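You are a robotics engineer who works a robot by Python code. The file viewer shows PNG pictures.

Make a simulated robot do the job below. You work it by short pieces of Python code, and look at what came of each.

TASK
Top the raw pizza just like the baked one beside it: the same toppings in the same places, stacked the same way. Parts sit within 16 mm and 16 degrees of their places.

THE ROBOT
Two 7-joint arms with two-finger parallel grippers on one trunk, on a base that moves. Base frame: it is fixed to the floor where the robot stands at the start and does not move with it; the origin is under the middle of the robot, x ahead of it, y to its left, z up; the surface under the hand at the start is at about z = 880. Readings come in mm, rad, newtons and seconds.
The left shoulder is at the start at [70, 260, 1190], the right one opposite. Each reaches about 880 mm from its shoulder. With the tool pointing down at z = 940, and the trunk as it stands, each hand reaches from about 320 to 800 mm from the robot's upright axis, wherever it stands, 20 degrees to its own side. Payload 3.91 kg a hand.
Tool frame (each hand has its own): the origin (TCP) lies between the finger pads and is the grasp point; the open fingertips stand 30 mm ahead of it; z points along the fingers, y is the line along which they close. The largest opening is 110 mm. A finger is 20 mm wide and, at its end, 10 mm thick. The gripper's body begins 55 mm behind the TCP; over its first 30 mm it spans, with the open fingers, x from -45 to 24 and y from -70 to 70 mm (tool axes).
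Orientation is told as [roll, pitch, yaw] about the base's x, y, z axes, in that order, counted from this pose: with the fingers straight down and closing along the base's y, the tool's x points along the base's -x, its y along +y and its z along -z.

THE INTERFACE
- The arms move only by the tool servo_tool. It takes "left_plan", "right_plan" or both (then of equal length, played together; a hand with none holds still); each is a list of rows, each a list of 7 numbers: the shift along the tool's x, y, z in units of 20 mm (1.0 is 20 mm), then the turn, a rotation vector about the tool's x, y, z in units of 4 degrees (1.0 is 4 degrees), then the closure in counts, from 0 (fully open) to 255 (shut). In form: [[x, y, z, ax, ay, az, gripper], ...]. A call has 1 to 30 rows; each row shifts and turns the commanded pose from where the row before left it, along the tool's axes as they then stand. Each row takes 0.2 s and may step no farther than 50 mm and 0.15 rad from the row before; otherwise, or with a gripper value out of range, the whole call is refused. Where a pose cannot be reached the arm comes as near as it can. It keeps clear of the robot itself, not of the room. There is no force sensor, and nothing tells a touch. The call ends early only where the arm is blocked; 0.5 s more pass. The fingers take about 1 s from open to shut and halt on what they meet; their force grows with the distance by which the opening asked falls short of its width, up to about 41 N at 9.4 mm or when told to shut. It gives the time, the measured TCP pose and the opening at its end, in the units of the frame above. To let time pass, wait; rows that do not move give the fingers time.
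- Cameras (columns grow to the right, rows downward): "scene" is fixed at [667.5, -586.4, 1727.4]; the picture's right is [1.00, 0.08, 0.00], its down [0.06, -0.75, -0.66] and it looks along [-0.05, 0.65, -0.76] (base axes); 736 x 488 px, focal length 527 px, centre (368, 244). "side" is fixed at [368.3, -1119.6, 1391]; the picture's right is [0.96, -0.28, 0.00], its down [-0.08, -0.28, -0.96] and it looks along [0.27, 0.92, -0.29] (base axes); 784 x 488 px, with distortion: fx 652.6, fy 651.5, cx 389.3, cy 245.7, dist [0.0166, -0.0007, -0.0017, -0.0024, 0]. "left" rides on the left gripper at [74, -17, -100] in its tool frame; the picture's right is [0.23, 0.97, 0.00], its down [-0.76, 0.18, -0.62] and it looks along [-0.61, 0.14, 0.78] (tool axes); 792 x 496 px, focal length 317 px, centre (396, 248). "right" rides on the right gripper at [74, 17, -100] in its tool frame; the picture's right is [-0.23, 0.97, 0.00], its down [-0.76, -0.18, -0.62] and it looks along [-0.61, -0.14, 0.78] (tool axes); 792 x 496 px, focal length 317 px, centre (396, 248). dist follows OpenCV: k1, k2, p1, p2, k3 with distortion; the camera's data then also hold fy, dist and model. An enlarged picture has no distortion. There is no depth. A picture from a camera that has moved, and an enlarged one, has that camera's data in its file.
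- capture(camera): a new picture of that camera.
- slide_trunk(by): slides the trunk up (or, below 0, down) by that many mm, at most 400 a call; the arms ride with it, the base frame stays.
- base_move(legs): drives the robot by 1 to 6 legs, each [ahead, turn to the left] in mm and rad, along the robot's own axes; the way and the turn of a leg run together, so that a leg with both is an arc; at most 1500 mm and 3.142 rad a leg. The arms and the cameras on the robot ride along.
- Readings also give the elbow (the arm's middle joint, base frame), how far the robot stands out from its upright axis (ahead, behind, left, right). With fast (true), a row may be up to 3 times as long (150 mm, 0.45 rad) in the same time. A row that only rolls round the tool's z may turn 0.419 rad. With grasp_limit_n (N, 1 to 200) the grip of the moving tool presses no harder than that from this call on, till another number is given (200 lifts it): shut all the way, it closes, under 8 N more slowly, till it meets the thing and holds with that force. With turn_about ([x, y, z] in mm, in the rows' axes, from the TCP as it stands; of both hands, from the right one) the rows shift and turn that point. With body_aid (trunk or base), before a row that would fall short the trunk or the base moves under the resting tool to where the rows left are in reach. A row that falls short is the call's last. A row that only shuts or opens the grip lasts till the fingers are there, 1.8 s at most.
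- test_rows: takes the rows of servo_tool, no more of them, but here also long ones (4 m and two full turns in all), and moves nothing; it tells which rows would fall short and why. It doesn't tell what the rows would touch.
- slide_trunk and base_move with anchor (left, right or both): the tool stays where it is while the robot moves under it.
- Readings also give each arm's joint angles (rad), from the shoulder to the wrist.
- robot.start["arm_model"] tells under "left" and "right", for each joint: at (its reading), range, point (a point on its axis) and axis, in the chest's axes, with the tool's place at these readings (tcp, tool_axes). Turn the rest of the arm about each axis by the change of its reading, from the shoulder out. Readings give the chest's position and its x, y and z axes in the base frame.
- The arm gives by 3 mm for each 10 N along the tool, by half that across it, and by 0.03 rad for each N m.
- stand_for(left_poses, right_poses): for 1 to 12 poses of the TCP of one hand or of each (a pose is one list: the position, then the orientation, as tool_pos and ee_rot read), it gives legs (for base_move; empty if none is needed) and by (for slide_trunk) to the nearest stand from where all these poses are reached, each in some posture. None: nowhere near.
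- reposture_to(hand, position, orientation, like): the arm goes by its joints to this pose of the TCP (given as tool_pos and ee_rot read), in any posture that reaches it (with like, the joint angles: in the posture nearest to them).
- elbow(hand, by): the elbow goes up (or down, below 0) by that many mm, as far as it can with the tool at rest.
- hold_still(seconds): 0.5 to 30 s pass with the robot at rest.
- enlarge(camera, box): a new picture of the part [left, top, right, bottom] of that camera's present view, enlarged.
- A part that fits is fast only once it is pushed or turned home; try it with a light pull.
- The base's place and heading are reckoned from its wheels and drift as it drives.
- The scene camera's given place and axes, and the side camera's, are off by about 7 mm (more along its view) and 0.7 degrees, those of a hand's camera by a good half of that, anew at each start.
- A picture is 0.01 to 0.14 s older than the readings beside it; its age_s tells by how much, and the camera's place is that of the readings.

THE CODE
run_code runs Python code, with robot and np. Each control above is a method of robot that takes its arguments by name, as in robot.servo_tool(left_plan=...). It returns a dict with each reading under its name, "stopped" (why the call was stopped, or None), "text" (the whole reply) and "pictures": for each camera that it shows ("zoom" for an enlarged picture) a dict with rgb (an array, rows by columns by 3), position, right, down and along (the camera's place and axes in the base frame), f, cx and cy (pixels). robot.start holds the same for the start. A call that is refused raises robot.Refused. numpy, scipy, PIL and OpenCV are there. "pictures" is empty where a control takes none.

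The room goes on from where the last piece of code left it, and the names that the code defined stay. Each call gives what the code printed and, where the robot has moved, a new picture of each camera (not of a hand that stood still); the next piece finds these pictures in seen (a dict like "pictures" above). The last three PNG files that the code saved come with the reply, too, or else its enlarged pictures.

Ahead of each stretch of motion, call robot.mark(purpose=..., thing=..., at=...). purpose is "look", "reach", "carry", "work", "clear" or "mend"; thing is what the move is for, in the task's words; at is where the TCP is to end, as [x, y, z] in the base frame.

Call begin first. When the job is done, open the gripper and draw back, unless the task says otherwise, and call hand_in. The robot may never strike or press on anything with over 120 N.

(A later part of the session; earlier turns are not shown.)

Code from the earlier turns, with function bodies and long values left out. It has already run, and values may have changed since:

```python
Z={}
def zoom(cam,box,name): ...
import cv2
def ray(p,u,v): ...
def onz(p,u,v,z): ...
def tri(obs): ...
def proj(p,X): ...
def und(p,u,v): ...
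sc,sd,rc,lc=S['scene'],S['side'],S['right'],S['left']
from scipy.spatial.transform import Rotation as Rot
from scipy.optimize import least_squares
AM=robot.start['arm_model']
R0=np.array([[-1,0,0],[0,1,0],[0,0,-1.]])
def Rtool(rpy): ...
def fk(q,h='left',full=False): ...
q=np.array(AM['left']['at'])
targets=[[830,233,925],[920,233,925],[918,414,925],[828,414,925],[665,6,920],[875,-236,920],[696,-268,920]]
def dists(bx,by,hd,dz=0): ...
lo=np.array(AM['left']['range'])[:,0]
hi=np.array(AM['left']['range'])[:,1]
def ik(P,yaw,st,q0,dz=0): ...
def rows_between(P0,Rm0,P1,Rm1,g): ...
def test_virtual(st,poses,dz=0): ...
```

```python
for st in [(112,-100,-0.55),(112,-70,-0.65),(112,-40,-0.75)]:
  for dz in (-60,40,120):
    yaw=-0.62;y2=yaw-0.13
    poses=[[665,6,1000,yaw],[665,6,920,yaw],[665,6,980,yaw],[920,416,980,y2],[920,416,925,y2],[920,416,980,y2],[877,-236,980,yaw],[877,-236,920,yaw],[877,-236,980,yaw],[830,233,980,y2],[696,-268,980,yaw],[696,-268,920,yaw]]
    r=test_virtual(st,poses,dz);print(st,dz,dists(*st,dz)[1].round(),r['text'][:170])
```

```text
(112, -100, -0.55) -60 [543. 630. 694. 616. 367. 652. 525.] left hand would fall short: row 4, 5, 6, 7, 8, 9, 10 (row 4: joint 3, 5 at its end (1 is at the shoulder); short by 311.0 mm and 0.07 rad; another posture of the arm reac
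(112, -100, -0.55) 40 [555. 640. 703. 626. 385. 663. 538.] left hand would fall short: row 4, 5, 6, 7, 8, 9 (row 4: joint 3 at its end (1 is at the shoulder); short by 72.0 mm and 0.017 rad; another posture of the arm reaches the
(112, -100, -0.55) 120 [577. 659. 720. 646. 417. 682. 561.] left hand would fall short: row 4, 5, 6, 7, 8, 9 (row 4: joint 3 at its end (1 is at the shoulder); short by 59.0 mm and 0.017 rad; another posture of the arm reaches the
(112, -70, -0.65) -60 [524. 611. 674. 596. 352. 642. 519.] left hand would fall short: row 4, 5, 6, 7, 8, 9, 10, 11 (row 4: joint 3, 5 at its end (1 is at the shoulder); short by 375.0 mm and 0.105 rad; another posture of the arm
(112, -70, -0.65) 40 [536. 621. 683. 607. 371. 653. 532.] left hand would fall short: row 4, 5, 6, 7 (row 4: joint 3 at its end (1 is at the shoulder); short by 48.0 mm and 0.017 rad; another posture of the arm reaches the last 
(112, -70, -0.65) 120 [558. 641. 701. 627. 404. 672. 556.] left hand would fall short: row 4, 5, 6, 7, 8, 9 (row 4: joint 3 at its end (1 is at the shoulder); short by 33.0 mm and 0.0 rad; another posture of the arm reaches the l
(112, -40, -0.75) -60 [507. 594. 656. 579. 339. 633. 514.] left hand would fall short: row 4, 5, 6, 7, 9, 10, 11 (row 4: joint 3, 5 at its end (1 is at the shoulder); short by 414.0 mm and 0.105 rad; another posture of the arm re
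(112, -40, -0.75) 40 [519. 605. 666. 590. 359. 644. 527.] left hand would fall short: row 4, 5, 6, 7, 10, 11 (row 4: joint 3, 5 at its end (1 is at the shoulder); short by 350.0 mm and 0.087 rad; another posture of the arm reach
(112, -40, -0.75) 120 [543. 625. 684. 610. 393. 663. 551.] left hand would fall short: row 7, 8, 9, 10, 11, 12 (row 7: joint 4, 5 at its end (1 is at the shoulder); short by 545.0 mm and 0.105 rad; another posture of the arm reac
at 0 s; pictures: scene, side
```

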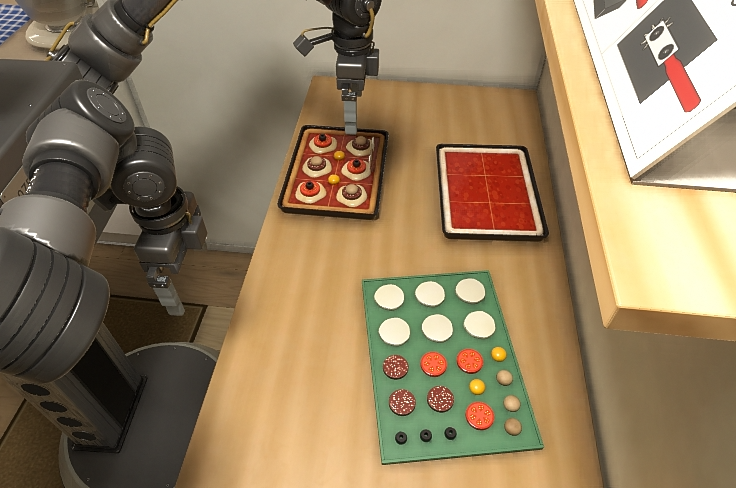

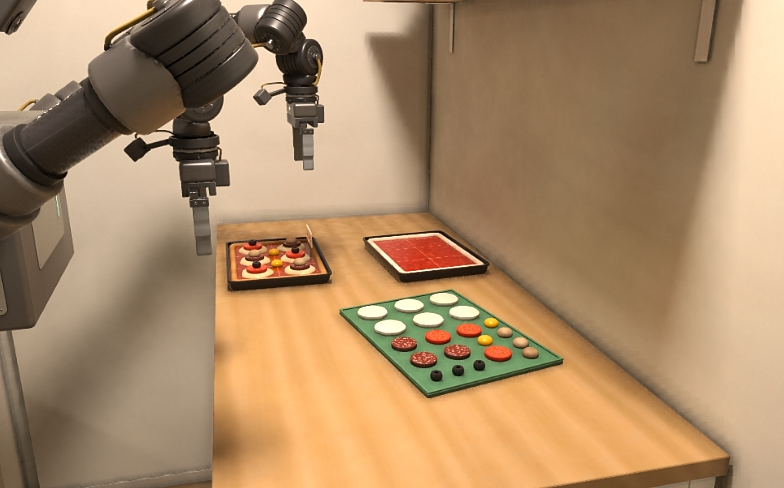

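```python
import time,re
t0=time.time()
def shoulder_stand(hd,sy,bx=105):
    return (bx, sy-(70*np.sin(hd)+260*np.cos(hd)), hd)
def tour(yb,yp):
    return [[665,6,1000,yb],[665,6,920,yb],[665,6,975,yb],[920,416,975,yp],[920,416,925,yp],[920,416,975,yp],[877,-236,975,yb],[877,-236,920,yb],[877,-236,975,yb],[830,233,975,yp],[696,-268,975,yb],[696,-268,920,yb]]
for hd in (-0.85,-1.0,-1.15,-1.3,-1.5):
  for dz in (0,70,140):
    st=shoulder_stand(hd,125)
    yb,yp=-1.4,-1.0
    try:
        r=test_virtual(st,tour(yb,yp),dz);print(np.round(st,2),dz,dists(*st,dz)[1].round()[[2,4,5]],r['text'][:160])
    except Exception as e: print(e)
print(time.time()-t0)
```

```text
[105.     5.99  -0.85] 0 [645. 349. 645.] left hand would fall short: row 4, 5, 6, 7, 9, 10, 11 (row 4: joint 3, 5 at its end (1 is at the shoulder); short by 400.0 mm and 0.332 rad; another posture of 
[105.     5.99  -0.85] 70 [656. 371. 657.] left hand would fall short: row 4, 5, 6, 7, 10, 11 (row 4: joint 3, 5 at its end (1 is at the shoulder); short by 341.0 mm and 0.279 rad; another posture of the
[105.     5.99  -0.85] 140 [675. 404. 676.] left hand would fall short: row 8, 9 (row 8: joint 3 at its end (1 is at the shoulder); short by 55.0 mm and 0.0 rad; another posture of the arm reaches the las
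[105.    43.42  -1.  ] 0 [631. 335. 633.] left hand would fall short: row 4, 5, 6, 7, 10, 11 (row 4: joint 3, 5 at its end (1 is at the shoulder); short by 458.0 mm and 0.384 rad; another posture of the
[105.    43.42  -1.  ] 70 [643. 358. 645.] left hand would fall short: row 4, 5, 6, 7, 10, 11 (row 4: joint 3, 5 at its end (1 is at the shoulder); short by 417.0 mm and 0.332 rad; another posture of the
[105.    43.42  -1.  ] 140 [662. 393. 665.] every row is in reach
[105.    82.69  -1.15] 0 [623. 327. 625.] left hand would fall short: row 1, 2, 3, 4, 5, 6, 7, 10, 11 (row 1: joint 3, 5 at its end (1 is at the shoulder); short by 35.0 mm and 0.017 rad; another postur
[105.    82.69  -1.15] 70 [635. 350. 638.] left hand would fall short: row 4, 5, 6, 7, 10, 11 (row 4: joint 3, 5 at its end (1 is at the shoulder); short by 469.0 mm and 0.401 rad; another posture of the
[105.    82.69  -1.15] 140 [655. 385. 658.] left hand would fall short: row 5 (row 5: joint 3 at its end (1 is at the shoulder); short by 6.0 mm and 0.0 rad; another posture of the arm reaches the last po
[105.  122.9  -1.3] 0 [620. 324. 622.] left hand would fall short: row 1, 2, 3, 4, 5, 6, 7, 10, 11 (row 1: joint 3, 5 at its end (1 is at the shoulder); short by 91.0 mm and 0.035 rad; another postur
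[105.  122.9  -1.3] 70 [632. 348. 635.] left hand would fall short: row 1, 2, 3, 4, 5, 6, 7, 10, 11 (row 1: joint 3, 5 at its end (1 is at the shoulder); short by 73.0 mm and 0.017 rad; another postur
[105.  122.9  -1.3] 140 [652. 383. 655.] left hand would fall short: row 5 (row 5: joint 3 at its end (1 is at the shoulder); short by 13.0 mm and 0.0 rad; another posture of the arm reaches the last p
[105.   176.43  -1.5 ] 0 [625. 328. 626.] left hand would fall short: row 1, 2, 3, 4, 5, 6, 7, 8, 9, 10, 11 (row 1: joint 3, 5 at its end (1 is at the shoulder); short by 162.0 mm and 0.035 rad; another
[105.   176.43  -1.5 ] 70 [637. 352. 639.] left hand would fall short: row 1, 2, 3, 4, 5, 6, 7, 8, 10, 11 (row 1: joint 3, 5 at its end (1 is at the shoulder); short by 157.0 mm and 0.035 rad; another po
[105.   176.43  -1.5 ] 140 [656. 387. 659.] left hand would fall short: row 1, 2, 3, 4, 5, 6, 7 (row 1: joint 3, 5 at its end (1 is at the shoulder); short by 136.0 mm and 0.017 rad; another posture of th
7.751119136810303
at 0 s; pictures: scene, side
```

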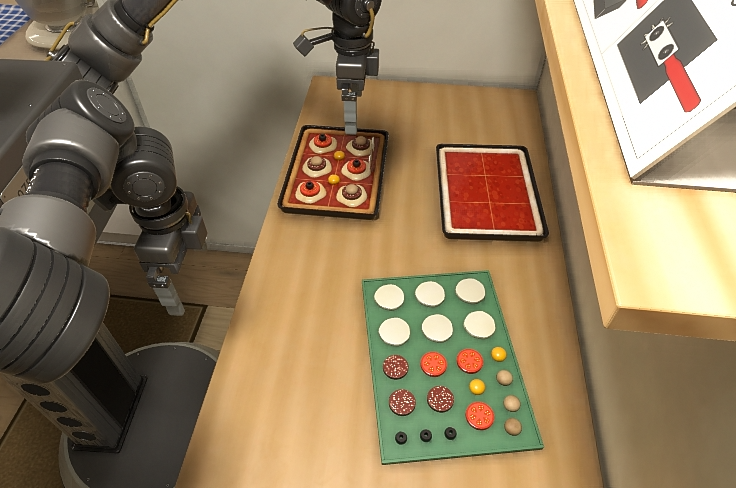

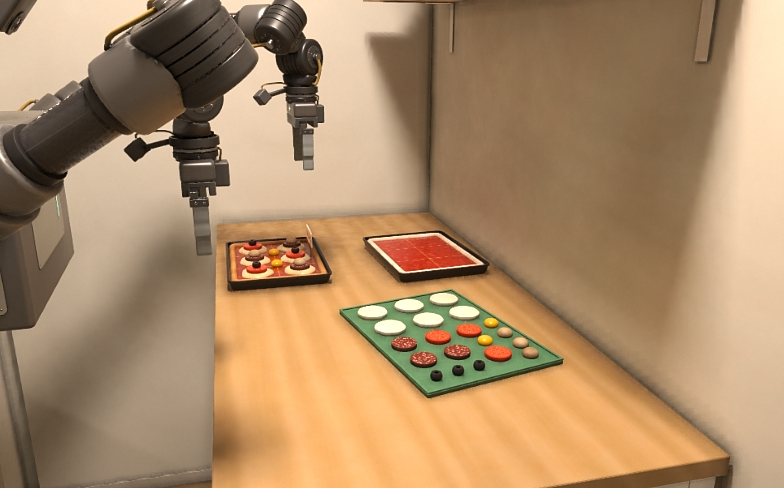

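```python
def short(r):
    t=r['text']
    if 'every row' in t: return 'ok'
    m=re.search(r'row ([\d, ]+) \(row \d+: (.*?);.*?short by ([\d.]+) mm',t)
    return (m.group(1).replace(' ','')+'|'+m.group(2)[:12]+'|'+m.group(3)) if m else t[:100]
def tour2(yb,yp):
    return [[665,6,1000,yb],[665,6,920,yb],[665,6,975,yb],[920,416,975,yp],[920,416,925,yp],[920,416,975,yp],[877,-236,975,yb],[877,-236,920,yb],[877,-236,975,yb],[696,-268,975,yb],[696,-268,920,yb],[696,-268,975,yb],[920,416,975,yp],[920,416,925,yp]]
for hd in (-0.9,-1.0,-1.1):
  for sy in (95,125):
    out=[]
    for dz in (110,140,170,200):
        st=shoulder_stand(hd,sy)
        out.append(short(test_virtual(st,tour2(-0.62,-0.75),dz)))
    print(np.round(st,2),out)
```

```text
[105.   -11.79  -0.9 ] ['ok', 'ok', '5,14|the arm is s|10.0', '5,8,14|the arm is s|40.0']
[105.    18.21  -0.9 ] ['ok', '8|joint 3 at i|28.0', '8,9|joint 3 at i|56.0', '8,13,14|the arm is s|8.0']
[105.    13.42  -1.  ] ['ok', 'ok', 'ok', '5,14|the arm is s|17.0']
[105.    43.42  -1.  ] ['ok', 'ok', '8,10|joint 3 at i|19.0', '8,9|joint 3 at i|47.0']
[105.    39.45  -1.1 ] ['ok', '5,14|joint 3 at i|20.0', '4,5,14|joint 3 at i|5.0', '4|joint 3 at i|21.0']
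[105.    69.45  -1.1 ] ['ok', 'ok', 'ok', '8|joint 3 at i|19.0']
at 0 s; pictures: scene, side
```

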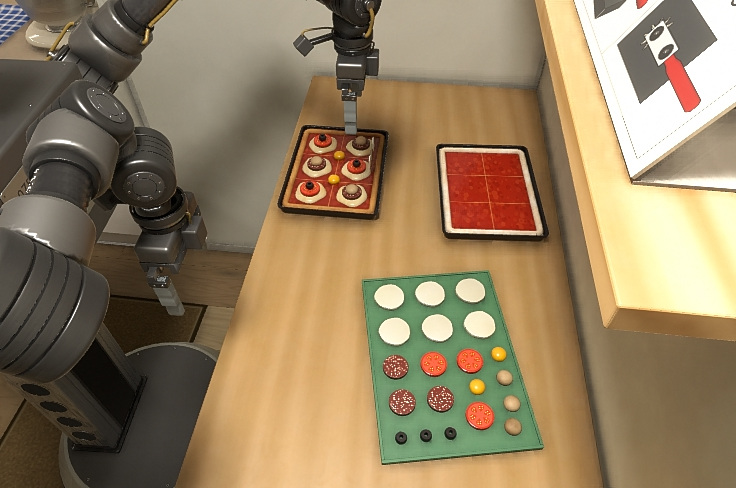

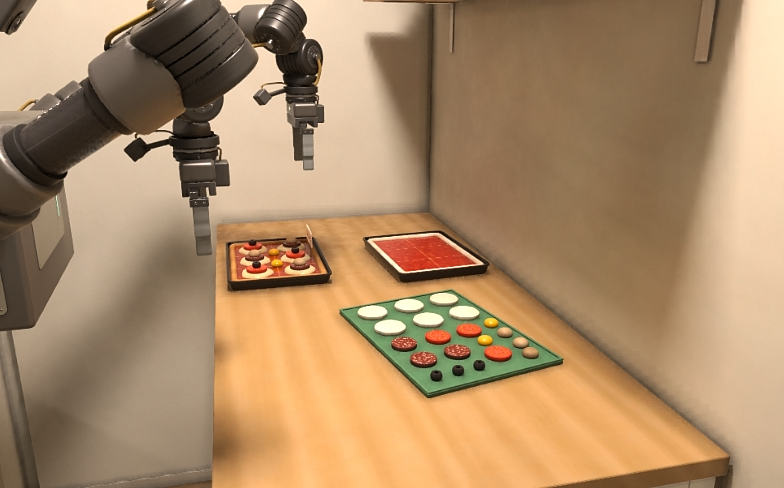

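```python
np.set_printoptions(precision=1)
zoom('scene',[285,165,380,218],'s_bk1')
zoom('scene',[290,125,390,185],'s_bk2')
zoom('left',[370,0,700,180],'l_bk1')
```

```text
s_bk1 (488, 736, 3) {'position': array([ 667.5, -586.4, 1727.4]), 'right': array([1. , 0.1, 0. ]), 'down': array([ 0.1, -0.8, -0.7]), 'along': array([-0. ,  0.7, -0.8]), 'f': 4081.1, 'cx': 643.0, 'cy': 650.7, 'age_s': 0.049}
s_bk2 (488, 736, 3) {'position': array([ 667.5, -586.4, 1727.4]), 'right': array([1. , 0.1, 0. ]), 'down': array([ 0.1, -0.8, -0.7]), 'along': array([-0. ,  0.7, -0.8]), 'f': 3877.0, 'cx': 574.1, 'cy': 899.0, 'age_s': 0.049}
l_bk1 (496, 792, 3) {'position': array([ 507.7,  232.3, 1274.2]), 'right': array([-0.2,  1. ,  0. ]), 'down': array([0.8, 0.2, 0.6]), 'along': array([ 0.6,  0.1, -0.8]), 'f': 761.8, 'cx': 62.4, 'cy': 595.2, 'age_s': 0.038}
at 0 s; pictures: s_bk1.png, s_bk2.png, l_bk1.png
```

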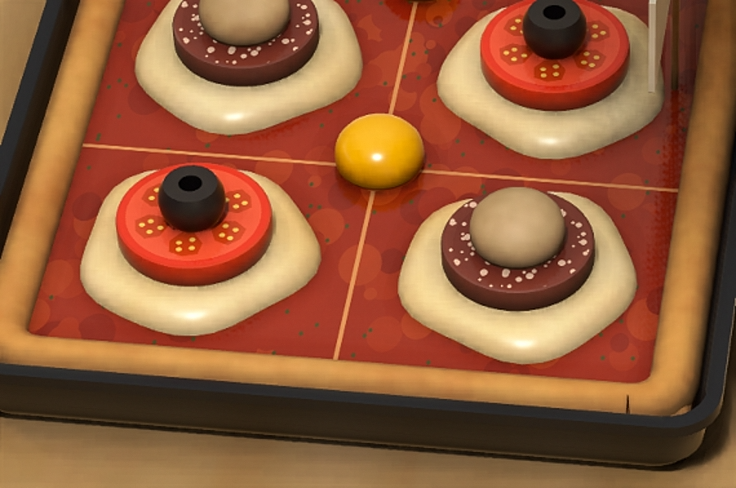

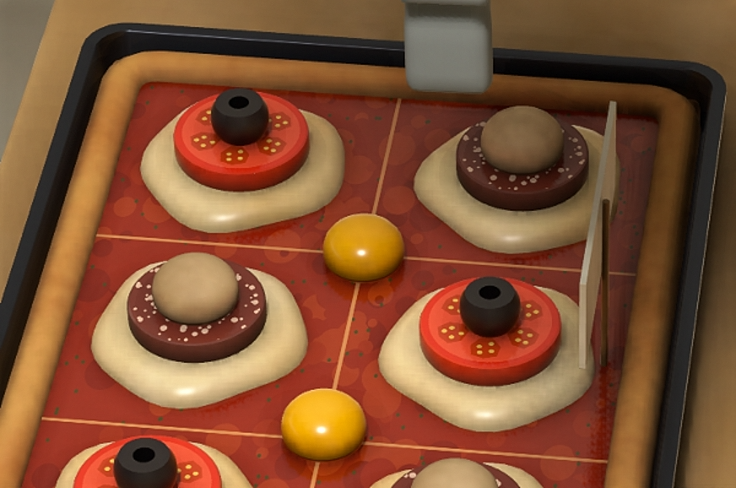

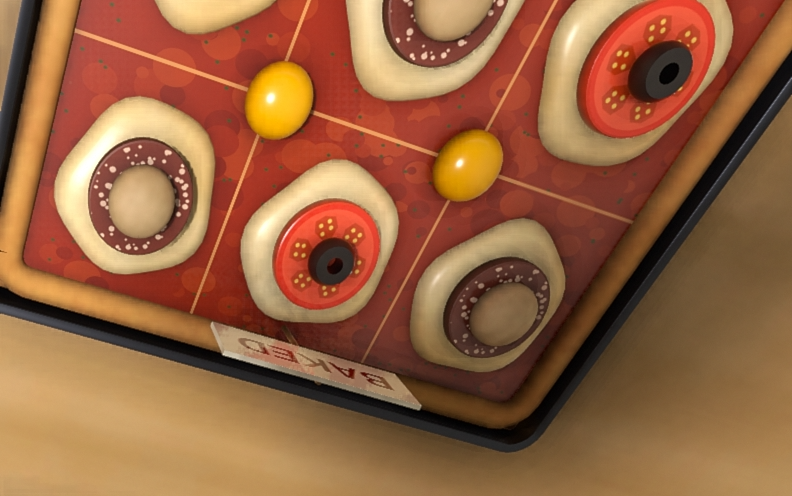

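```python
# correspondences at the start (picture, u, v)
C={
'rawA':[('s_raw',325.5,180.5),('d_raw',343,188),('l_raw',469.5,323)],
'rawB':[('s_raw',344.5,301),('d_raw',415,249),('l_raw',285.5,296)],
'c1':[('s_board',215,85),('d_board',125,140),('l_board',385,156)],
'c4':[('s_board',227,164),('d_board',183,189),('l_board',226,146)],
'c5':[('s_board',326,156),('d_board',311,164),('l_board',298,296)],
't1':[('s_b2',293,191),('d_board',343,221),('l_board',146,255)],
't2':[('s_b2',460,177),('d_board',446,200),('l_board',208,359)],
't3':[('s_b3',460,188),('d_board',545,275)],
's1':[('s_b2',118,204),('d_board',230,244),('l_board',67,122)],
'o1':[('s_b3',98,286),('d_board',338,344)],
'o2':[('s_b3',212,275),('d_board',410,326)],
'o3':[('s_b3',326,264),('d_board',482,309)],
'y1':[('s_b2',592,148),('d_board',521,178),('l_board',269,433)],
'y2':[('s_b2',493,298),('d_board',500,237),('l_board',128,356)],
'm1':[('s_b2',619,257),('d_board',566,210),('l_board',196,426)],
'm2':[('s_b3',607,133),('d_board',619,244),('l_board',120,423)],
'm3':[('s_b3',612,240),('d_board',652,278),('l_board',47,408)],
'bo_mid':[('s_bk2',490,292),('d_baked',479,188),('l_bk1',335,266)],
'bo_far':[('s_bk2',238,102),('d_baked',233,144),('l_bk1',669,73)],
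'bo_near':[('s_bk1',190,183),('d_baked',256,270)],
'by_near':[('s_bk1',380,151),('d_baked',373,277),('l_bk1',279,100)],
'by_far':[('s_bk2',363,247),('d_baked',356,213),('l_bk1',468,165)],
'bm_near':[('s_bk1',517,227),('d_baked',503,268),('l_bk1',141,202)],
'bm_far':[('s_bk2',522,140),('d_baked',456,145),('l_bk1',503,315)],
'bm_mid':[('s_bk2',195,288),('d_baked',245,219)],
}
camof=lambda n:{'s':0,'d':1,'l':2}[n[0]]
def adj(p,x):
    Rr=Rot.from_rotvec(x[3:6]).as_matrix();q=dict(p)
    q['position']=p['position']+x[:3]
    for k in ('right','down','along'): q[k]=Rr@p[k]
    return q
names=list(C);X0=np.array([tri([(Z[n],u,v) for n,u,v in C[k]])[0] for k in names])
sig=np.array([[4,4,4,.007,.007,.007]]*2+[[2.3,2.3,2.3,.004,.004,.004]])
def res(x):
    cx=x[:18].reshape(3,6)*sig;X=x[18:].reshape(-1,3);r=[x[:18]]
    for k,P in zip(names,X):
        for n,u,v in C[k]: r.append((proj(adj(Z[n],cx[camof(n)]),P)-[u,v])/1.0)
    return np.concatenate(r)
sol=least_squares(res,np.r_[np.zeros(18),X0.ravel()],loss='soft_l1')
CX=sol.x[:18].reshape(3,6)*sig;PT=dict(zip(names,sol.x[18:].reshape(-1,3)))
print(sol.x[:18].reshape(3,6),np.abs(sol.fun[18:]).max(),sol.fun[18:].std())
for k in names: print(k,PT[k])
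zs=(PT['rawA'][2]+PT['rawB'][2])/2
a1,a2=adj(Z['s_bk1'],CX[0]),adj(Z['s_bk2'],CX[0])
def isect(p1,p2,p3,p4):
    A=np.array([p2-p1,p3-p4]).T[:2];t=np.linalg.solve(A,(p3-p1)[:2]);return p1+t[0]*(p2-p1)
mid=(onz(a1,336,358,zs),onz(a2,399,99,zs))
bB=isect(*mid,onz(a1,84,145,zs),onz(a1,678,190,zs));bA=isect(*mid,onz(a2,96,236,zs),onz(a2,635,274,zs))
cen=(bA+bB)/2;ey=(mid[1]-mid[0]);ey/=np.linalg.norm(ey);ex=np.array([ey[1],-ey[0],0])
print('baked centre',cen,'yaw',np.degrees(np.arctan2(ex[1],ex[0])),np.linalg.norm(bA-bB))
for k in names:
    if k[0]=='b': d=PT[k]-cen;print(k,round(d@ex,1),round(d@ey,1),round(d[2],1))
```

```text
[[-0.6  0.4  1.1  0.4 -0.2 -0.7]
 [-0.  -0.1 -0.5  0.1  0.1 -0.1]
 [ 0.3 -0.2 -0.2 -0.1  0.5  1.3]] 2.1437029039451545 0.4849196893519188
rawA [876.7 372.8 900.5]
rawB [879.1 281.7 900.2]
c1 [664.7   9.4 897.8]
c4 [677.7 -66.  897.7]
c5 [756.3 -53.  897.5]
t1 [ 749.2 -127.2  896.6]
t2 [ 813.  -116.8  896.5]
t3 [ 824.2 -216.2  896.5]
s1 [ 682.9 -137.6  896.9]
o1 [ 696.3 -262.2  900.7]
o2 [ 735.4 -255.5  900.9]
o3 [ 775.1 -248.9  900.8]
y1 [865.6 -99.1 894.7]
y2 [ 823.1 -164.7  894.4]
m1 [ 871.5 -144.1  893.9]
m2 [ 879.3 -190.3  894.2]
m3 [ 876.8 -230.2  894.1]
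bo_mid [571.5 368.3 928.6]
bo_far [479.2 458.6 929.5]
bo_near [472.5 284.5 928.7]
by_near [521.9 325.7 907.6]
by_far [525.1 413.  907.9]
bm_near [567.9 280.4 921.8]
bm_far [574.6 455.1 921.9]
bm_mid [476.  370.7 922.7]
baked centre [523.  372.2 900.4] yaw -2.095173110328241 91.67022410091053
bo_mid 48.6 -2.1 28.2
bo_far -47.0 84.7 29.1
bo_near -47.3 -89.5 28.4
by_near 0.6 -46.5 7.3
by_far 0.5 40.8 7.5
bm_near 48.3 -90.1 21.4
bm_far 48.5 84.7 21.6
bm_mid -47.0 -3.3 22.3
at 0 s; pictures: none, as the robot has not moved
```

```python
robot.mark(purpose='reach',thing='first cheese slice',at=[665,9,920])
r=robot.base_move(legs=[[105,0],[0,-0.95]]);print(r['text'])
if not r['stopped']:
    r=robot.slide_trunk(by=125,anchor='left');print(r['text'])
last=r
```

```text
time_s: 3.8
left_tool_pos: [643.9, -331.4, 1173.6]
left_ee_rot: [0.0, -0.001, -0.955]
left_gripper_width: 110.1
left_joint angles: [2.293, 0.316, -2.171, 1.307, -1.461, 0.74, 2.389]
left_elbow: [601.4, -84.1, 1421.7]
right_tool_pos: [214.2, -370.4, 1130.5]
right_ee_rot: [0.001, -0.002, -0.954]
right_gripper_width: 110.1
right_joint angles: [2.131, 0.377, -1.447, 2.271, -1.461, 0.607, -2.751]
right_elbow: [21.8, -520.8, 1383.9]
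trunk travel left (down, up): [-700.0, 240.0]
robot x, y, heading: [109.4, 0.8, -0.953]
stands out: [636.0, 284.0, 438.0, 438.0]
chest position: [105.9, -1.1, 1190.9]
chest axes: [[0.578, -0.816, -0.0002], [0.816, 0.578, -0.0006], [0.0006, 0.0002, 1.0]]
time_s: 6.3
left_tool_pos: [643.1, -330.5, 1174.8]
left_ee_rot: [0.0, -0.001, -0.955]
left_gripper_width: 110.1
left_joint angles: [2.093, 0.422, -2.117, 1.515, -1.285, 0.489, 2.604]
left_elbow: [647.8, -92.1, 1478.8]
right_tool_pos: [214.4, -370.8, 1254.2]
right_ee_rot: [-0.001, 0.0, -0.951]
right_gripper_width: 110.1
right_joint angles: [2.136, 0.377, -1.447, 2.267, -1.461, 0.613, -2.754]
right_elbow: [16.7, -521.4, 1507.5]
trunk travel left (down, up): [-825.0, 115.0]
robot x, y, heading: [109.4, 0.8, -0.953]
stands out: [635.0, 284.0, 473.0, 438.0]
chest position: [105.2, -0.6, 1313.1]
chest axes: [[0.5785, -0.8157, -0.0002], [0.8157, 0.5785, 0.0], [0.0001, -0.0002, 1.0]]
at 6 s; pictures: scene, right, left, side
```

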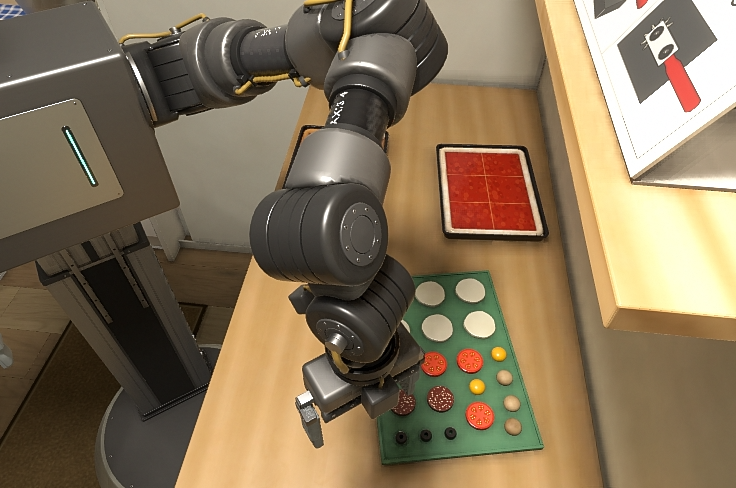

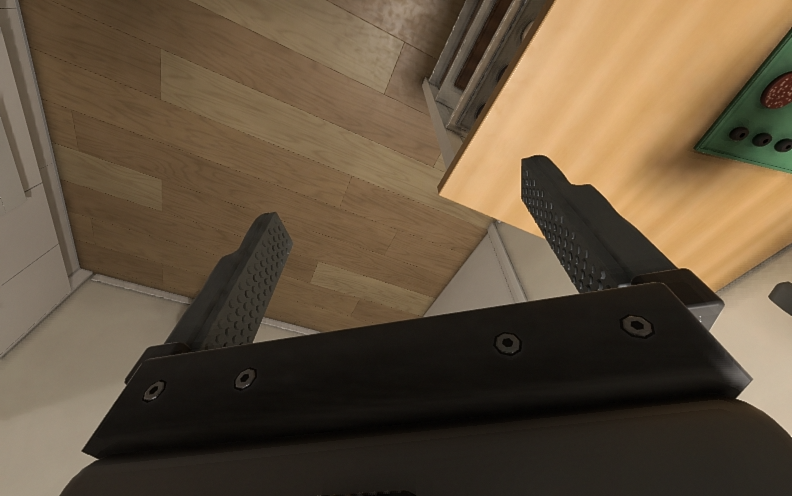

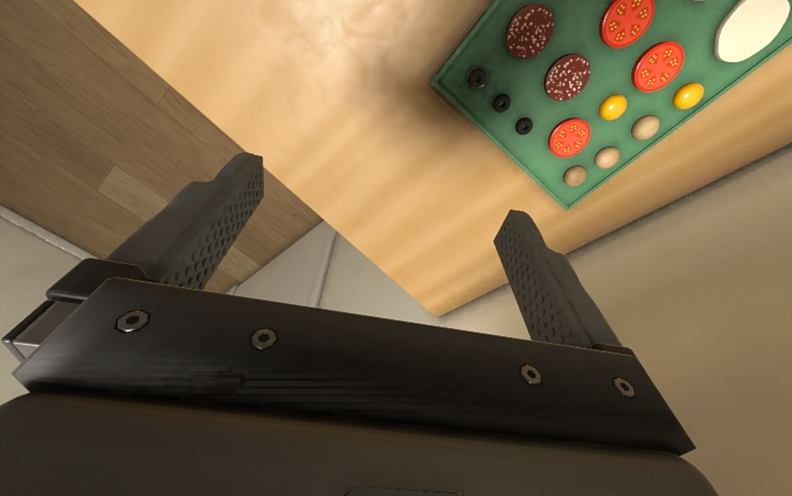

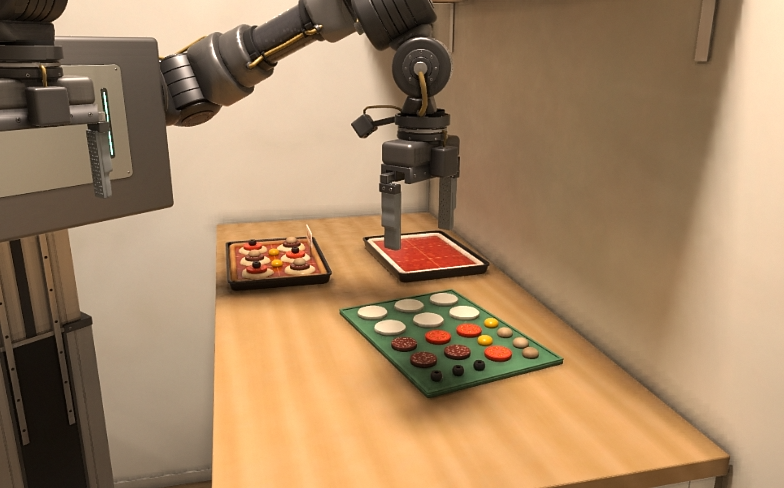

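```python
POSE={}
def cur():
    return np.array(last['left_tool_pos'],float),np.array(last['left_ee_rot'],float)
zoom('left',[420,0,792,220],'l1_board');POSE['l1_board']=cur()
zoom('side',[340,0,620,70],'d_shelf')
zoom('side',[360,150,490,270],'d1_fing')
for (u,v) in [(455,2),(580,1)]:
    o,d=ray(sd,*und(sd,u,v));t=(1010+0.041*(o[1]+314)-o[0])/(d[0]-0.041*d[1]);print(o+t*d)
for z in (1480,1500,1520): print(onz(sc,607,327,z),onz(sc,535,0,z))
```

```text
l1_board (496, 792, 3) {'position': array([ 587.5, -279.8, 1272.6]), 'right': array([0.7, 0.7, 0. ]), 'down': array([ 0.6, -0.5,  0.6]), 'along': array([ 0.5, -0.4, -0.8]), 'f': 675.8, 'cx': -51.1, 'cy': 528.0, 'age_s': 0.048}
d_shelf (488, 784, 3) {'position': array([  368.3, -1119.6,  1391. ]), 'right': array([ 1. , -0.3,  0. ]), 'down': array([-0.1, -0.3, -1. ]), 'along': array([ 0.3,  0.9, -0.3]), 'f': 1830.4, 'cx': 137.6, 'cy': 692.7, 'age_s': 0.028}
d1_fing (488, 784, 3) {'position': array([  368.3, -1119.6,  1391. ]), 'right': array([ 1. , -0.3,  0. ]), 'down': array([-0.1, -0.3, -1. ]), 'along': array([ 0.3,  0.9, -0.3]), 'f': 2652.0, 'cx': 246.6, 'cy': 389.3, 'age_s': 0.028}
[1046.8  584.7 1497.1]
[1020.4  -60.4 1462.1]
[ 786.2 -422.2 1480. ] [ 799.   -23.6 1480. ]
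[ 776.6 -435.5 1500. ] [ 788.4  -69.1 1500. ]
[ 767.  -448.8 1520. ] [ 777.7 -114.6 1520. ]
at 6 s; pictures: l1_board.png, d_shelf.png, d1_fing.png
```

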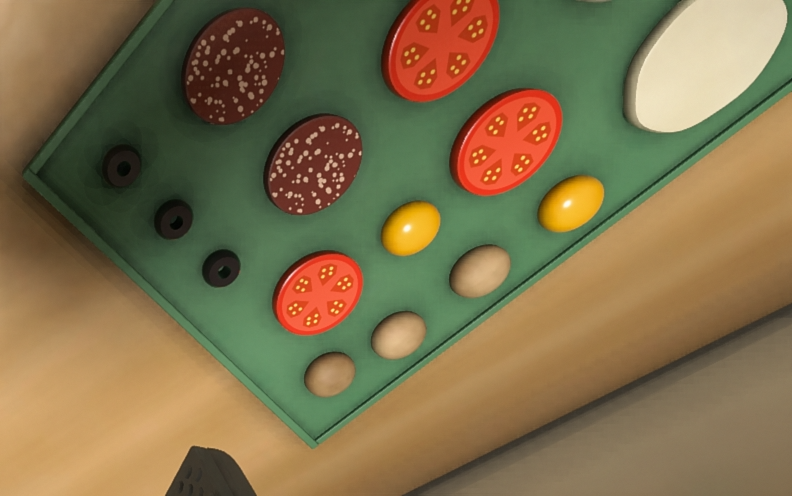

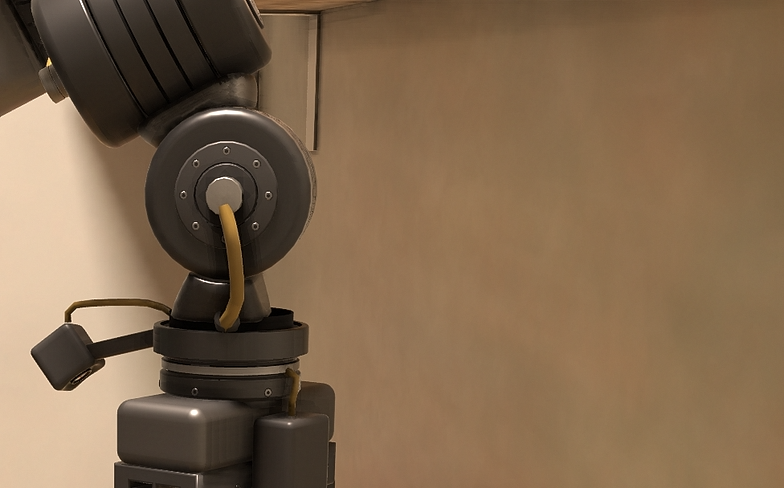

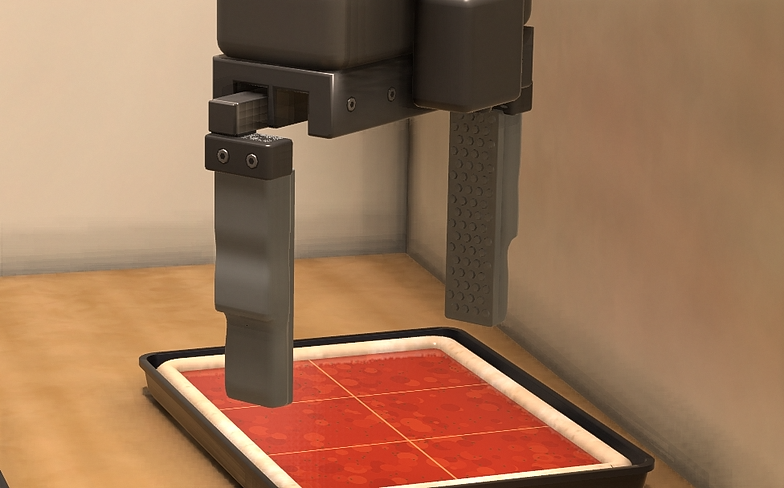

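```python
def G(w): return float(np.clip(255*(1-w/110.),0,255))
def bez(pts,n=200):
    pts=np.array(pts,float);t=np.linspace(0,1,n)[:,None];P=[np.repeat(p[None],n,0) for p in pts]
    while len(P)>1: P=[(1-t)*a+t*b for a,b in zip(P[:-1],P[1:])]
    return P[0]
def timed(curve,v0,v1,vmax=46,acc=16):
    """sample a dense curve into row end points; v in mm per row. returns points, fraction of length"""
    s=np.r_[0,np.cumsum(np.linalg.norm(np.diff(curve,axis=0),axis=1))];L=s[-1]
    ss=np.linspace(0,L,600)
    v=np.minimum(vmax,np.minimum(np.sqrt(v0**2+2*acc*ss),np.sqrt(v1**2+2*acc*(L-ss))))
    t=np.r_[0,np.cumsum(np.diff(ss)/((v[1:]+v[:-1])/2))]
    n=max(1,int(np.ceil(t[-1]-1e-6)));si=np.interp(np.arange(1,n+1)/n*t[-1],t,ss)
    return np.array([np.interp(si,s,curve[:,k]) for k in range(3)]).T,si/L
def to_rows(seq,P,Rm):
    rows=[]
    for p,yaw,g in seq:
        R1=Rtool([0,0,yaw]);rows.append(rows_between(P,Rm,p,R1,g));P,Rm=np.array(p,float),R1
    return rows
p,e=cur();CMD={'P':p.copy(),'R':Rtool([0,0,e[2]]),'yaw':e[2],'g':0.}
LOG=[]
def play(seq,limit=None,test=True):
    global last
    rows=to_rows(seq,CMD['P'],CMD['R'])
    if test:
        t=robot.test_rows(left_plan=rows)
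        if 'every row' not in t['text']: raise RuntimeError(t['text'])
    kw={'grasp_limit_n':limit} if limit else {}
    r=robot.servo_tool(left_plan=rows,**kw);last=r
    CMD.update(P=np.array(seq[-1][0],float),R=Rtool([0,0,seq[-1][1]]),yaw=seq[-1][1],g=seq[-1][2])
    p,e=cur();LOG.append((CMD['P'].copy(),CMD['yaw'],p,e))
    print('t',r['time_s'],'rows',len(rows),'at',p,'err',p-CMD['P'],'rot mrad',np.round((e-[0,0,CMD['yaw']])*1000),'w',r['left_gripper_width'],'q',[round(a,2) for a in r['left_joint angles']],'elb',r['left_elbow'],'chest z',r['chest position'][2],'STOP '+str(r['stopped']) if r['stopped'] else '')
    if r['stopped']: raise RuntimeError(r['text'])
    return r
sm=lambda x:(lambda y:y*y*(3-2*y))(np.clip(x,0,1))
YB=-0.62
H=np.array([678,-66,985.])
cv=bez([CMD['P'],[648,-300,1030],[670,-120,1030],H])
pts,fr=timed(cv,8,8)
seq=[(p,CMD['yaw']+(YB-CMD['yaw'])*sm(f),G(110-38*sm(f*1.2))) for p,f in zip(pts,fr)]
rows=to_rows(seq,CMD['P'],CMD['R']);print(len(rows),robot.test_rows(left_plan=rows)['text'])
st=(105.2,-0.6,-0.954);qq=np.array(last['left_joint angles'])
for p,y,g in seq:
    qq,e=ik(p,y,st,qq,124);el=Rot.from_euler('z',st[2]).apply(fk(qq,full=True)[2][3])+[st[0],st[1],1313];print(p,el,round(e,1))
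ext=[(H-[0,0,66],YB,0),(H,YB,0),([922,416,975],-0.75,0),([922,416,930],-0.75,0),([922,416,975],-0.75,0),([877,-230,975],YB,0),([877,-230,918],YB,0),([877,-230,975],YB,0),([922,416,975],-0.75,0),([922,416,930],-0.75,0),([665,9,975],YB,0),([665,9,918],YB,0)]
print(robot.test_rows(left_plan=to_rows(seq+ext,CMD['P'],CMD['R']))['text'])
```

```text
10 every row is in reach
[ 643.7 -326.9 1160.6] [ 653.5  -87.1 1468.9] 0.0
[ 645.2 -316.3 1133.8] [ 664.6  -80.9 1453.8] 0.0
[ 648.3 -293.  1099.8] [ 681.   -65.1 1434.2] 0.0
[ 652.5 -260.6 1071.4] [ 697.5  -40.6 1417.4] 0.0
[ 657.3 -223.2 1049.8] [ 711.7  -10.2 1403.8] 0.0
[ 662.4 -183.5 1033.1] [ 722.8   24.5 1392.1] 0.0
[ 667.6 -142.8 1019. ] [ 730.1   62.5 1380.7] 0.0
[ 672.7 -104.  1005.3] [ 733.3  100.5 1368.5] 0.0
[676.3 -78.  993.2] [ 733.2  126.3 1358.4] 0.0
[678. -66. 985.] [ 732.7  137.7 1352.5] 0.0
every row is in reach
at 6 s; pictures: scene, side
```

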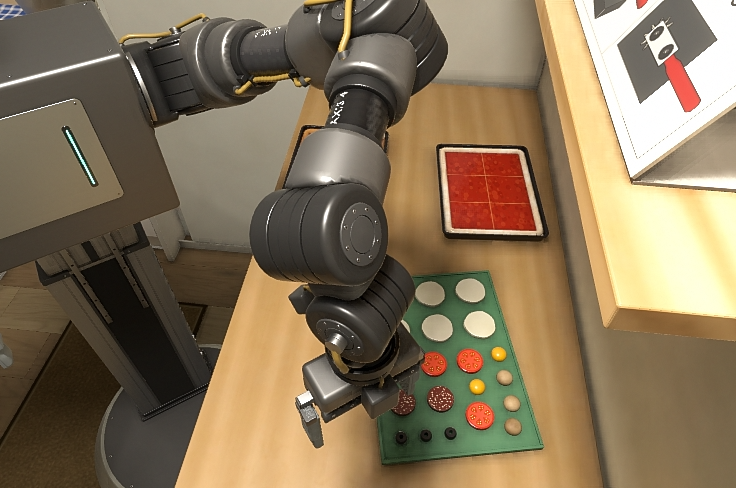

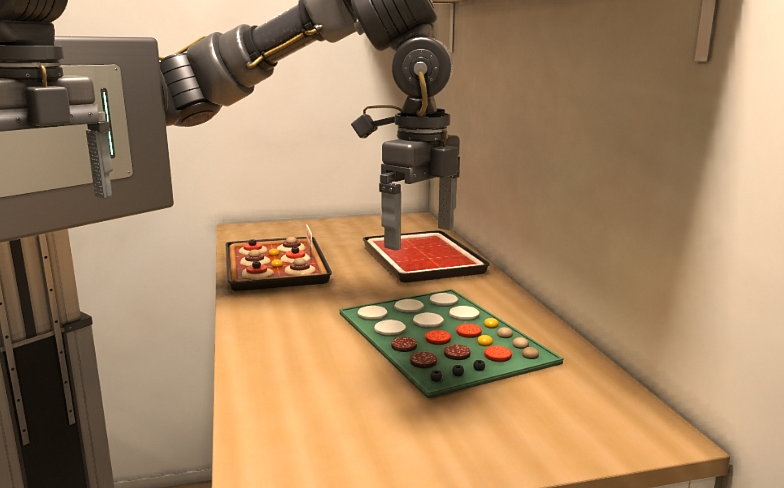

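```python
robot.mark(purpose='reach',thing='first cheese slice',at=[678,-66,919])
r=play(seq)
```

```text
t 9.4 rows 10 at [676.7 -68.6 984.5] err [-1.3 -2.6 -0.5] rot mrad [-3.  0. -5.] w 72.8 q [1.81, 1.14, -2.19, 2.13, -1.18, -0.12, 2.84] elb [731.8, 139.8, 1346.5] chest z 1315.7
at 9 s; pictures: scene, left, side
```

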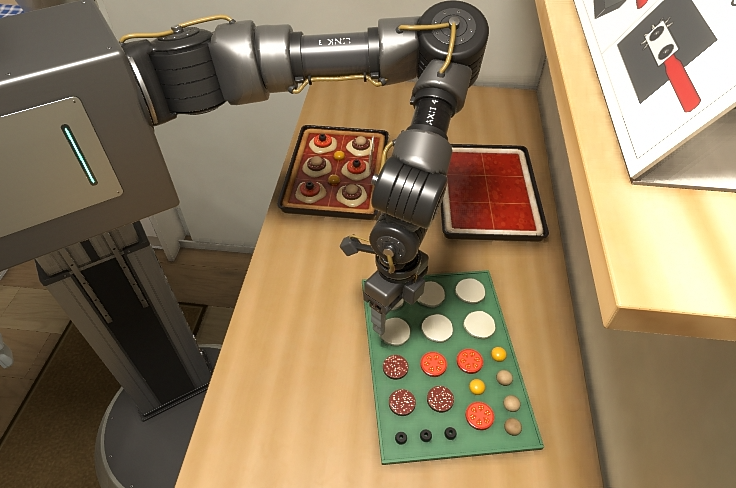

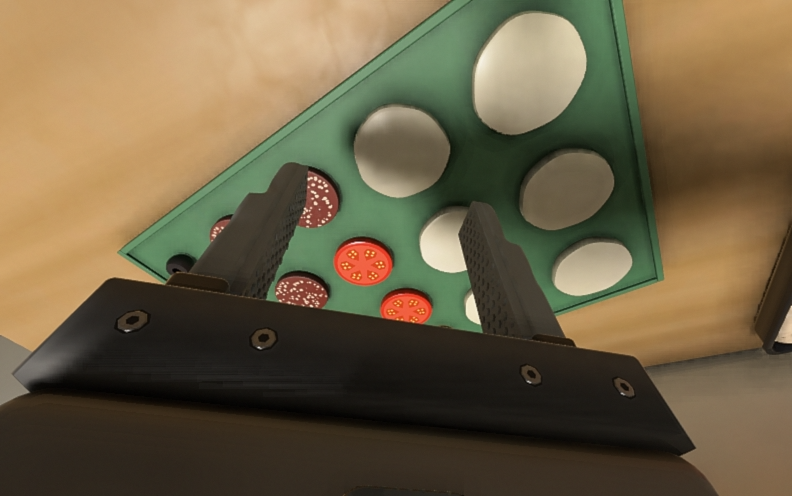

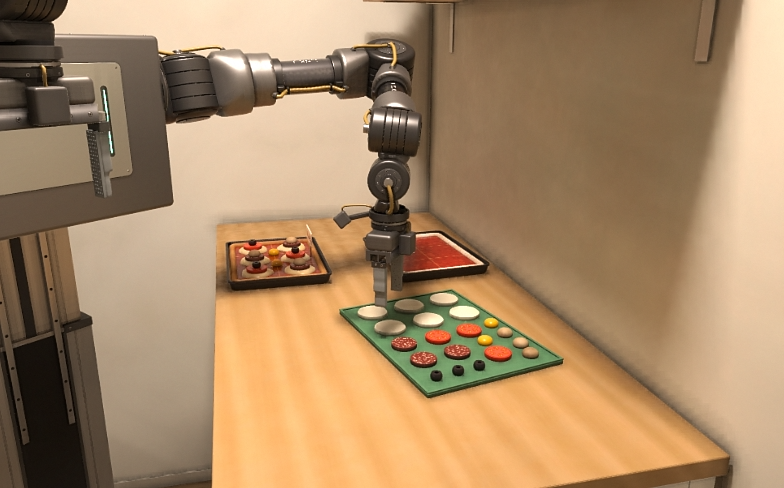

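```python
zoom('left',[330,0,690,230],'l2_a');POSE['l2_a']=cur()
zoom('left',[250,140,680,340],'l2_b');POSE['l2_b']=cur()
zoom('side',[335,255,465,345],'d2_fing');POSE['d2_fing']=cur()
```

```text
l2_a (496, 792, 3) {'position': array([ 605.8,  -39.6, 1083.5]), 'right': array([ 0.4,  0.9, -0. ]), 'down': array([ 0.7, -0.3,  0.6]), 'along': array([ 0.6, -0.2, -0.8]), 'f': 684.5, 'cx': 150.2, 'cy': 534.8, 'age_s': 0.023}
l2_b (496, 792, 3) {'position': array([ 605.8,  -39.6, 1083.5]), 'right': array([ 0.4,  0.9, -0. ]), 'down': array([ 0.7, -0.3,  0.6]), 'along': array([ 0.6, -0.2, -0.8]), 'f': 584.6, 'cx': 268.9, 'cy': 262.7, 'age_s': 0.023}
d2_fing (488, 784, 3) {'position': array([  368.3, -1119.6,  1391. ]), 'right': array([ 1. , -0.3,  0. ]), 'down': array([-0.1, -0.3, -1. ]), 'along': array([ 0.3,  0.9, -0.3]), 'f': 3533.6, 'cx': 333.6, 'cy': -50.7, 'age_s': 0.037}
at 9 s; pictures: l2_a.png, l2_b.png, d2_fing.png
```

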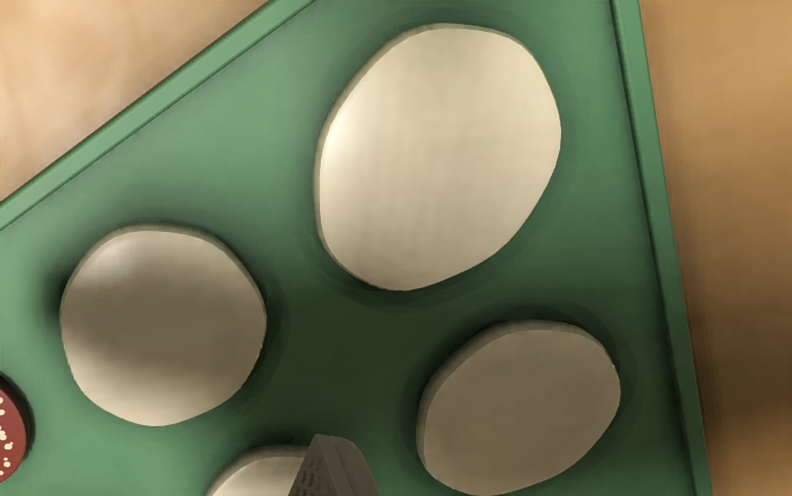

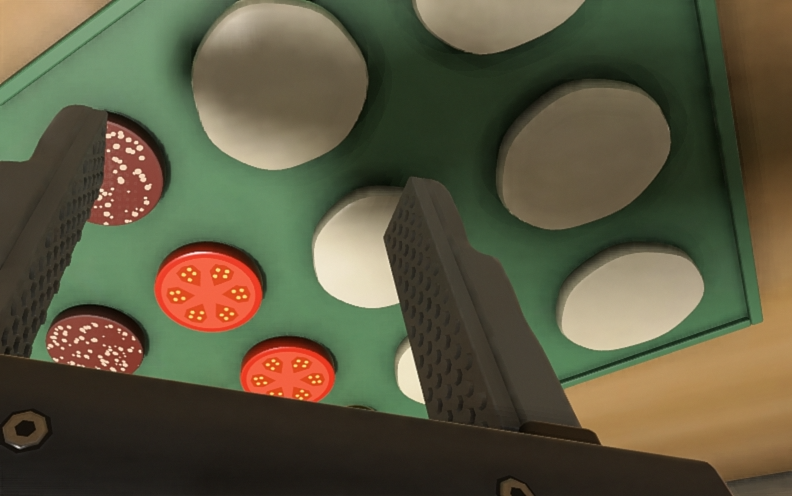

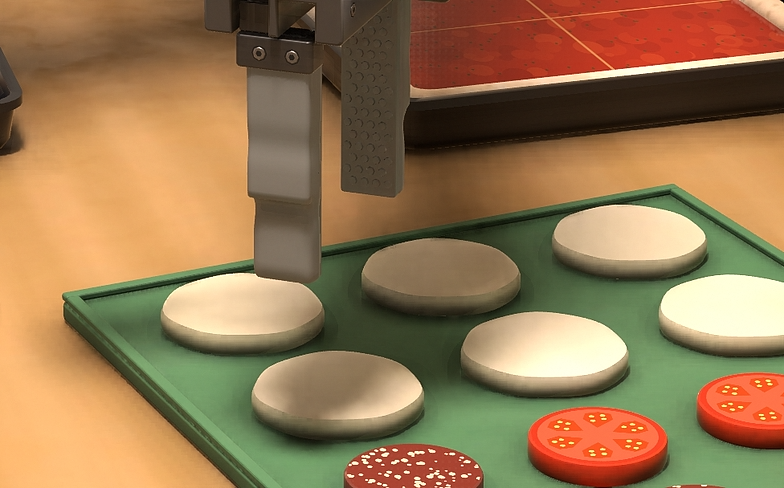

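```python
from scipy import ndimage as ndi
def toolpt(name,pt):
    P,e=POSE[name];return P+Rtool(e)@np.array(pt,float)
POSE['d1_fing']=POSE['l1_board']
for n,w in (('l2_b',72.8),('d2_fing',72.8),('d1_fing',110.1)):
    print(n,[((x,s),proj(Z[n],toolpt(n,[x,s*w/2,30]))) for s in (-1,1) for x in (10,-10)])
def seeds(n,c,z=896.5):
    p=Z[n];im=p['rgb'].astype(float)
    ring=np.array([proj(p,[c[0]+21*np.cos(a),c[1]+21*np.sin(a),z]) for a in np.linspace(0,6.28,40)])
    m=np.zeros(im.shape[:2],np.uint8);cv2.fillPoly(m,[ring.astype(np.int32)],1)
    sc_=(im[...,1]-im[...,2])/(im[...,0]+20)
    v=sc_[m>0]
    if v.size<100: return None
    w=np.clip(sc_-(np.median(v)+0.3*(v.max()-np.median(v))),0,None)*m
    ys,xs=np.nonzero(w);W=np.array([onz(p,x,y,z)[:2] for x,y in zip(xs,ys)]);ww=w[ys,xs]
    return xs,ys,W,ww
def seedpts(n,c,ph=None):
    c=np.array(c[:2],float)
    for it in range(3):
        o=seeds(n,c)
        if o is None: return None
        xs,ys,W,ww=o;c=(W*ww[:,None]).sum(0)/ww.sum()
    a=np.arctan2(*(W-c).T[::-1]);p0=np.angle((ww*np.exp(6j*a)).sum())/6
    if ph is not None: p0=ph+((p0-ph+np.pi/6)%(np.pi/3)-np.pi/6)
    k=np.round((a-p0)/(np.pi/3)).astype(int)%6
    out=[((xs[k==i]*ww[k==i]).sum()/ww[k==i].sum(),(ys[k==i]*ww[k==i]).sum()/ww[k==i].sum()) if (k==i).any() else None for i in range(6)]
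    return c,p0,out
for t,ns in (('t1',['s_b2','d_board','d2_fing','l_board','l1_board','l2_b']),('t2',['s_b2','d_board','l_board','l1_board']),('t3',['s_b3','d_board','l1_board'])):
    for n in ns:
        c,p0,out=seedpts(n,PT[t]);print(t,n,c,round(np.degrees(p0),1),np.array([o if o else (np.nan,np.nan) for o in out]).round(0).tolist())
```

```text
l2_b [((10, -1), array([131.7, 114.9])), ((-10, -1), array([124.9, 186.4])), ((10, 1), array([421.8, 177.2])), ((-10, 1), array([393.4, 239.3]))]
d2_fing [((10, -1), array([269.7, 270.2])), ((-10, -1), array([327.8, 278.1])), ((10, 1), array([344. , 194.5])), ((-10, 1), array([399.4, 201.6]))]
d1_fing [((10, -1), array([247.1, 391.5])), ((-10, -1), array([297.6, 403.3])), ((10, 1), array([444.9, 318. ])), ((-10, 1), array([493.4, 327.7]))]
t1 s_b2 [ 760.3 -104.7] -21.5 [[346.0, 135.0], [340.0, 118.0], [323.0, 114.0], [288.0, 114.0], [297.0, 148.0], [324.0, 148.0]]
t1 d_board [ 749.5 -122.8] 9.7 [[365.0, 215.0], [343.0, 209.0], [322.0, 213.0], [321.0, 224.0], [343.0, 230.0], [365.0, 226.0]]
t1 d2_fing [ 750.2 -123.1] 9.9 [[632.0, 427.0], [598.0, 417.0], [562.0, 425.0], [562.0, 442.0], [597.0, 452.0], [633.0, 444.0]]
t1 l_board [ 749.9 -129.7] 9.7 [[159.0, 281.0], [174.0, 271.0], [160.0, 248.0], [130.0, 234.0], [116.0, 245.0], [130.0, 268.0]]
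t1 l1_board [ 749.5 -124.5] 10.2 [[458.0, 64.0], [476.0, 29.0], [461.0, 6.0], [428.0, 19.0], [411.0, 55.0], [426.0, 77.0]]
t1 l2_b [ 749.1 -128. ] 10.1 [[226.0, 314.0], [239.0, 294.0], [221.0, 273.0], [189.0, 274.0], [177.0, 295.0], [196.0, 314.0]]
t2 s_b2 [819.6 -94.1] -9.6 [[516.0, 119.0], [496.0, 97.0], [465.0, 90.0], [439.0, 100.0], [451.0, 148.0], [488.0, 152.0]]
t2 d_board [ 814.5 -111.4] 9.6 [[467.0, 193.0], [445.0, 187.0], [425.0, 192.0], [426.0, 202.0], [448.0, 207.0], [468.0, 203.0]]
t2 l_board [ 813.8 -119.3] 9.8 [[220.0, 381.0], [234.0, 373.0], [222.0, 353.0], [196.0, 342.0], [182.0, 351.0], [194.0, 370.0]]
t2 l1_board [ 814.  -113.3] 10.1 [[521.0, 164.0], [540.0, 133.0], [527.0, 113.0], [496.0, 125.0], [478.0, 156.0], [491.0, 174.0]]
t3 s_b3 [ 822.8 -181.4] 15.9 [[466.0, 79.0], [456.0, 76.0], [447.0, 78.0], [440.0, 84.0], [451.0, 88.0], [459.0, 86.0]]
t3 d_board [ 825.  -212.5] 19.9 [[562.0, 267.0], [537.0, 262.0], [518.0, 269.0], [525.0, 281.0], [551.0, 286.0], [569.0, 279.0]]
t3 l1_board [ 824.9 -213.3] 20.2 [[336.0, 307.0], [344.0, 283.0], [327.0, 272.0], [302.0, 284.0], [295.0, 308.0], [312.0, 319.0]]
at 9 s; pictures: none, as the robot has not moved
```

```python
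zoom('left',[260,150,360,230],'l2_f1');POSE['l2_f1']=cur()
zoom('left',[430,185,530,265],'l2_f2');POSE['l2_f2']=cur()
zoom('side',[350,265,430,315],'d2_f');POSE['d2_f']=cur()
```

```text
l2_f1 (496, 792, 3) {'position': array([ 605.8,  -39.6, 1083.5]), 'right': array([ 0.4,  0.9, -0. ]), 'down': array([ 0.7, -0.3,  0.6]), 'along': array([ 0.6, -0.2, -0.8]), 'f': 1968.0, 'cx': 929.2, 'cy': 607.6, 'age_s': 0.023}
l2_f2 (496, 792, 3) {'position': array([ 605.8,  -39.6, 1083.5]), 'right': array([ 0.4,  0.9, -0. ]), 'down': array([ 0.7, -0.3,  0.6]), 'along': array([ 0.6, -0.2, -0.8]), 'f': 1968.0, 'cx': -124.8, 'cy': 390.6, 'age_s': 0.023}
d2_f (488, 784, 3) {'position': array([  368.3, -1119.6,  1391. ]), 'right': array([ 1. , -0.3,  0. ]), 'down': array([-0.1, -0.3, -1. ]), 'along': array([ 0.3,  0.9, -0.3]), 'f': 6357.1, 'cx': 384.8, 'cy': -188.5, 'age_s': 0.037}
at 9 s; pictures: l2_f1.png, l2_f2.png, d2_f.png
```

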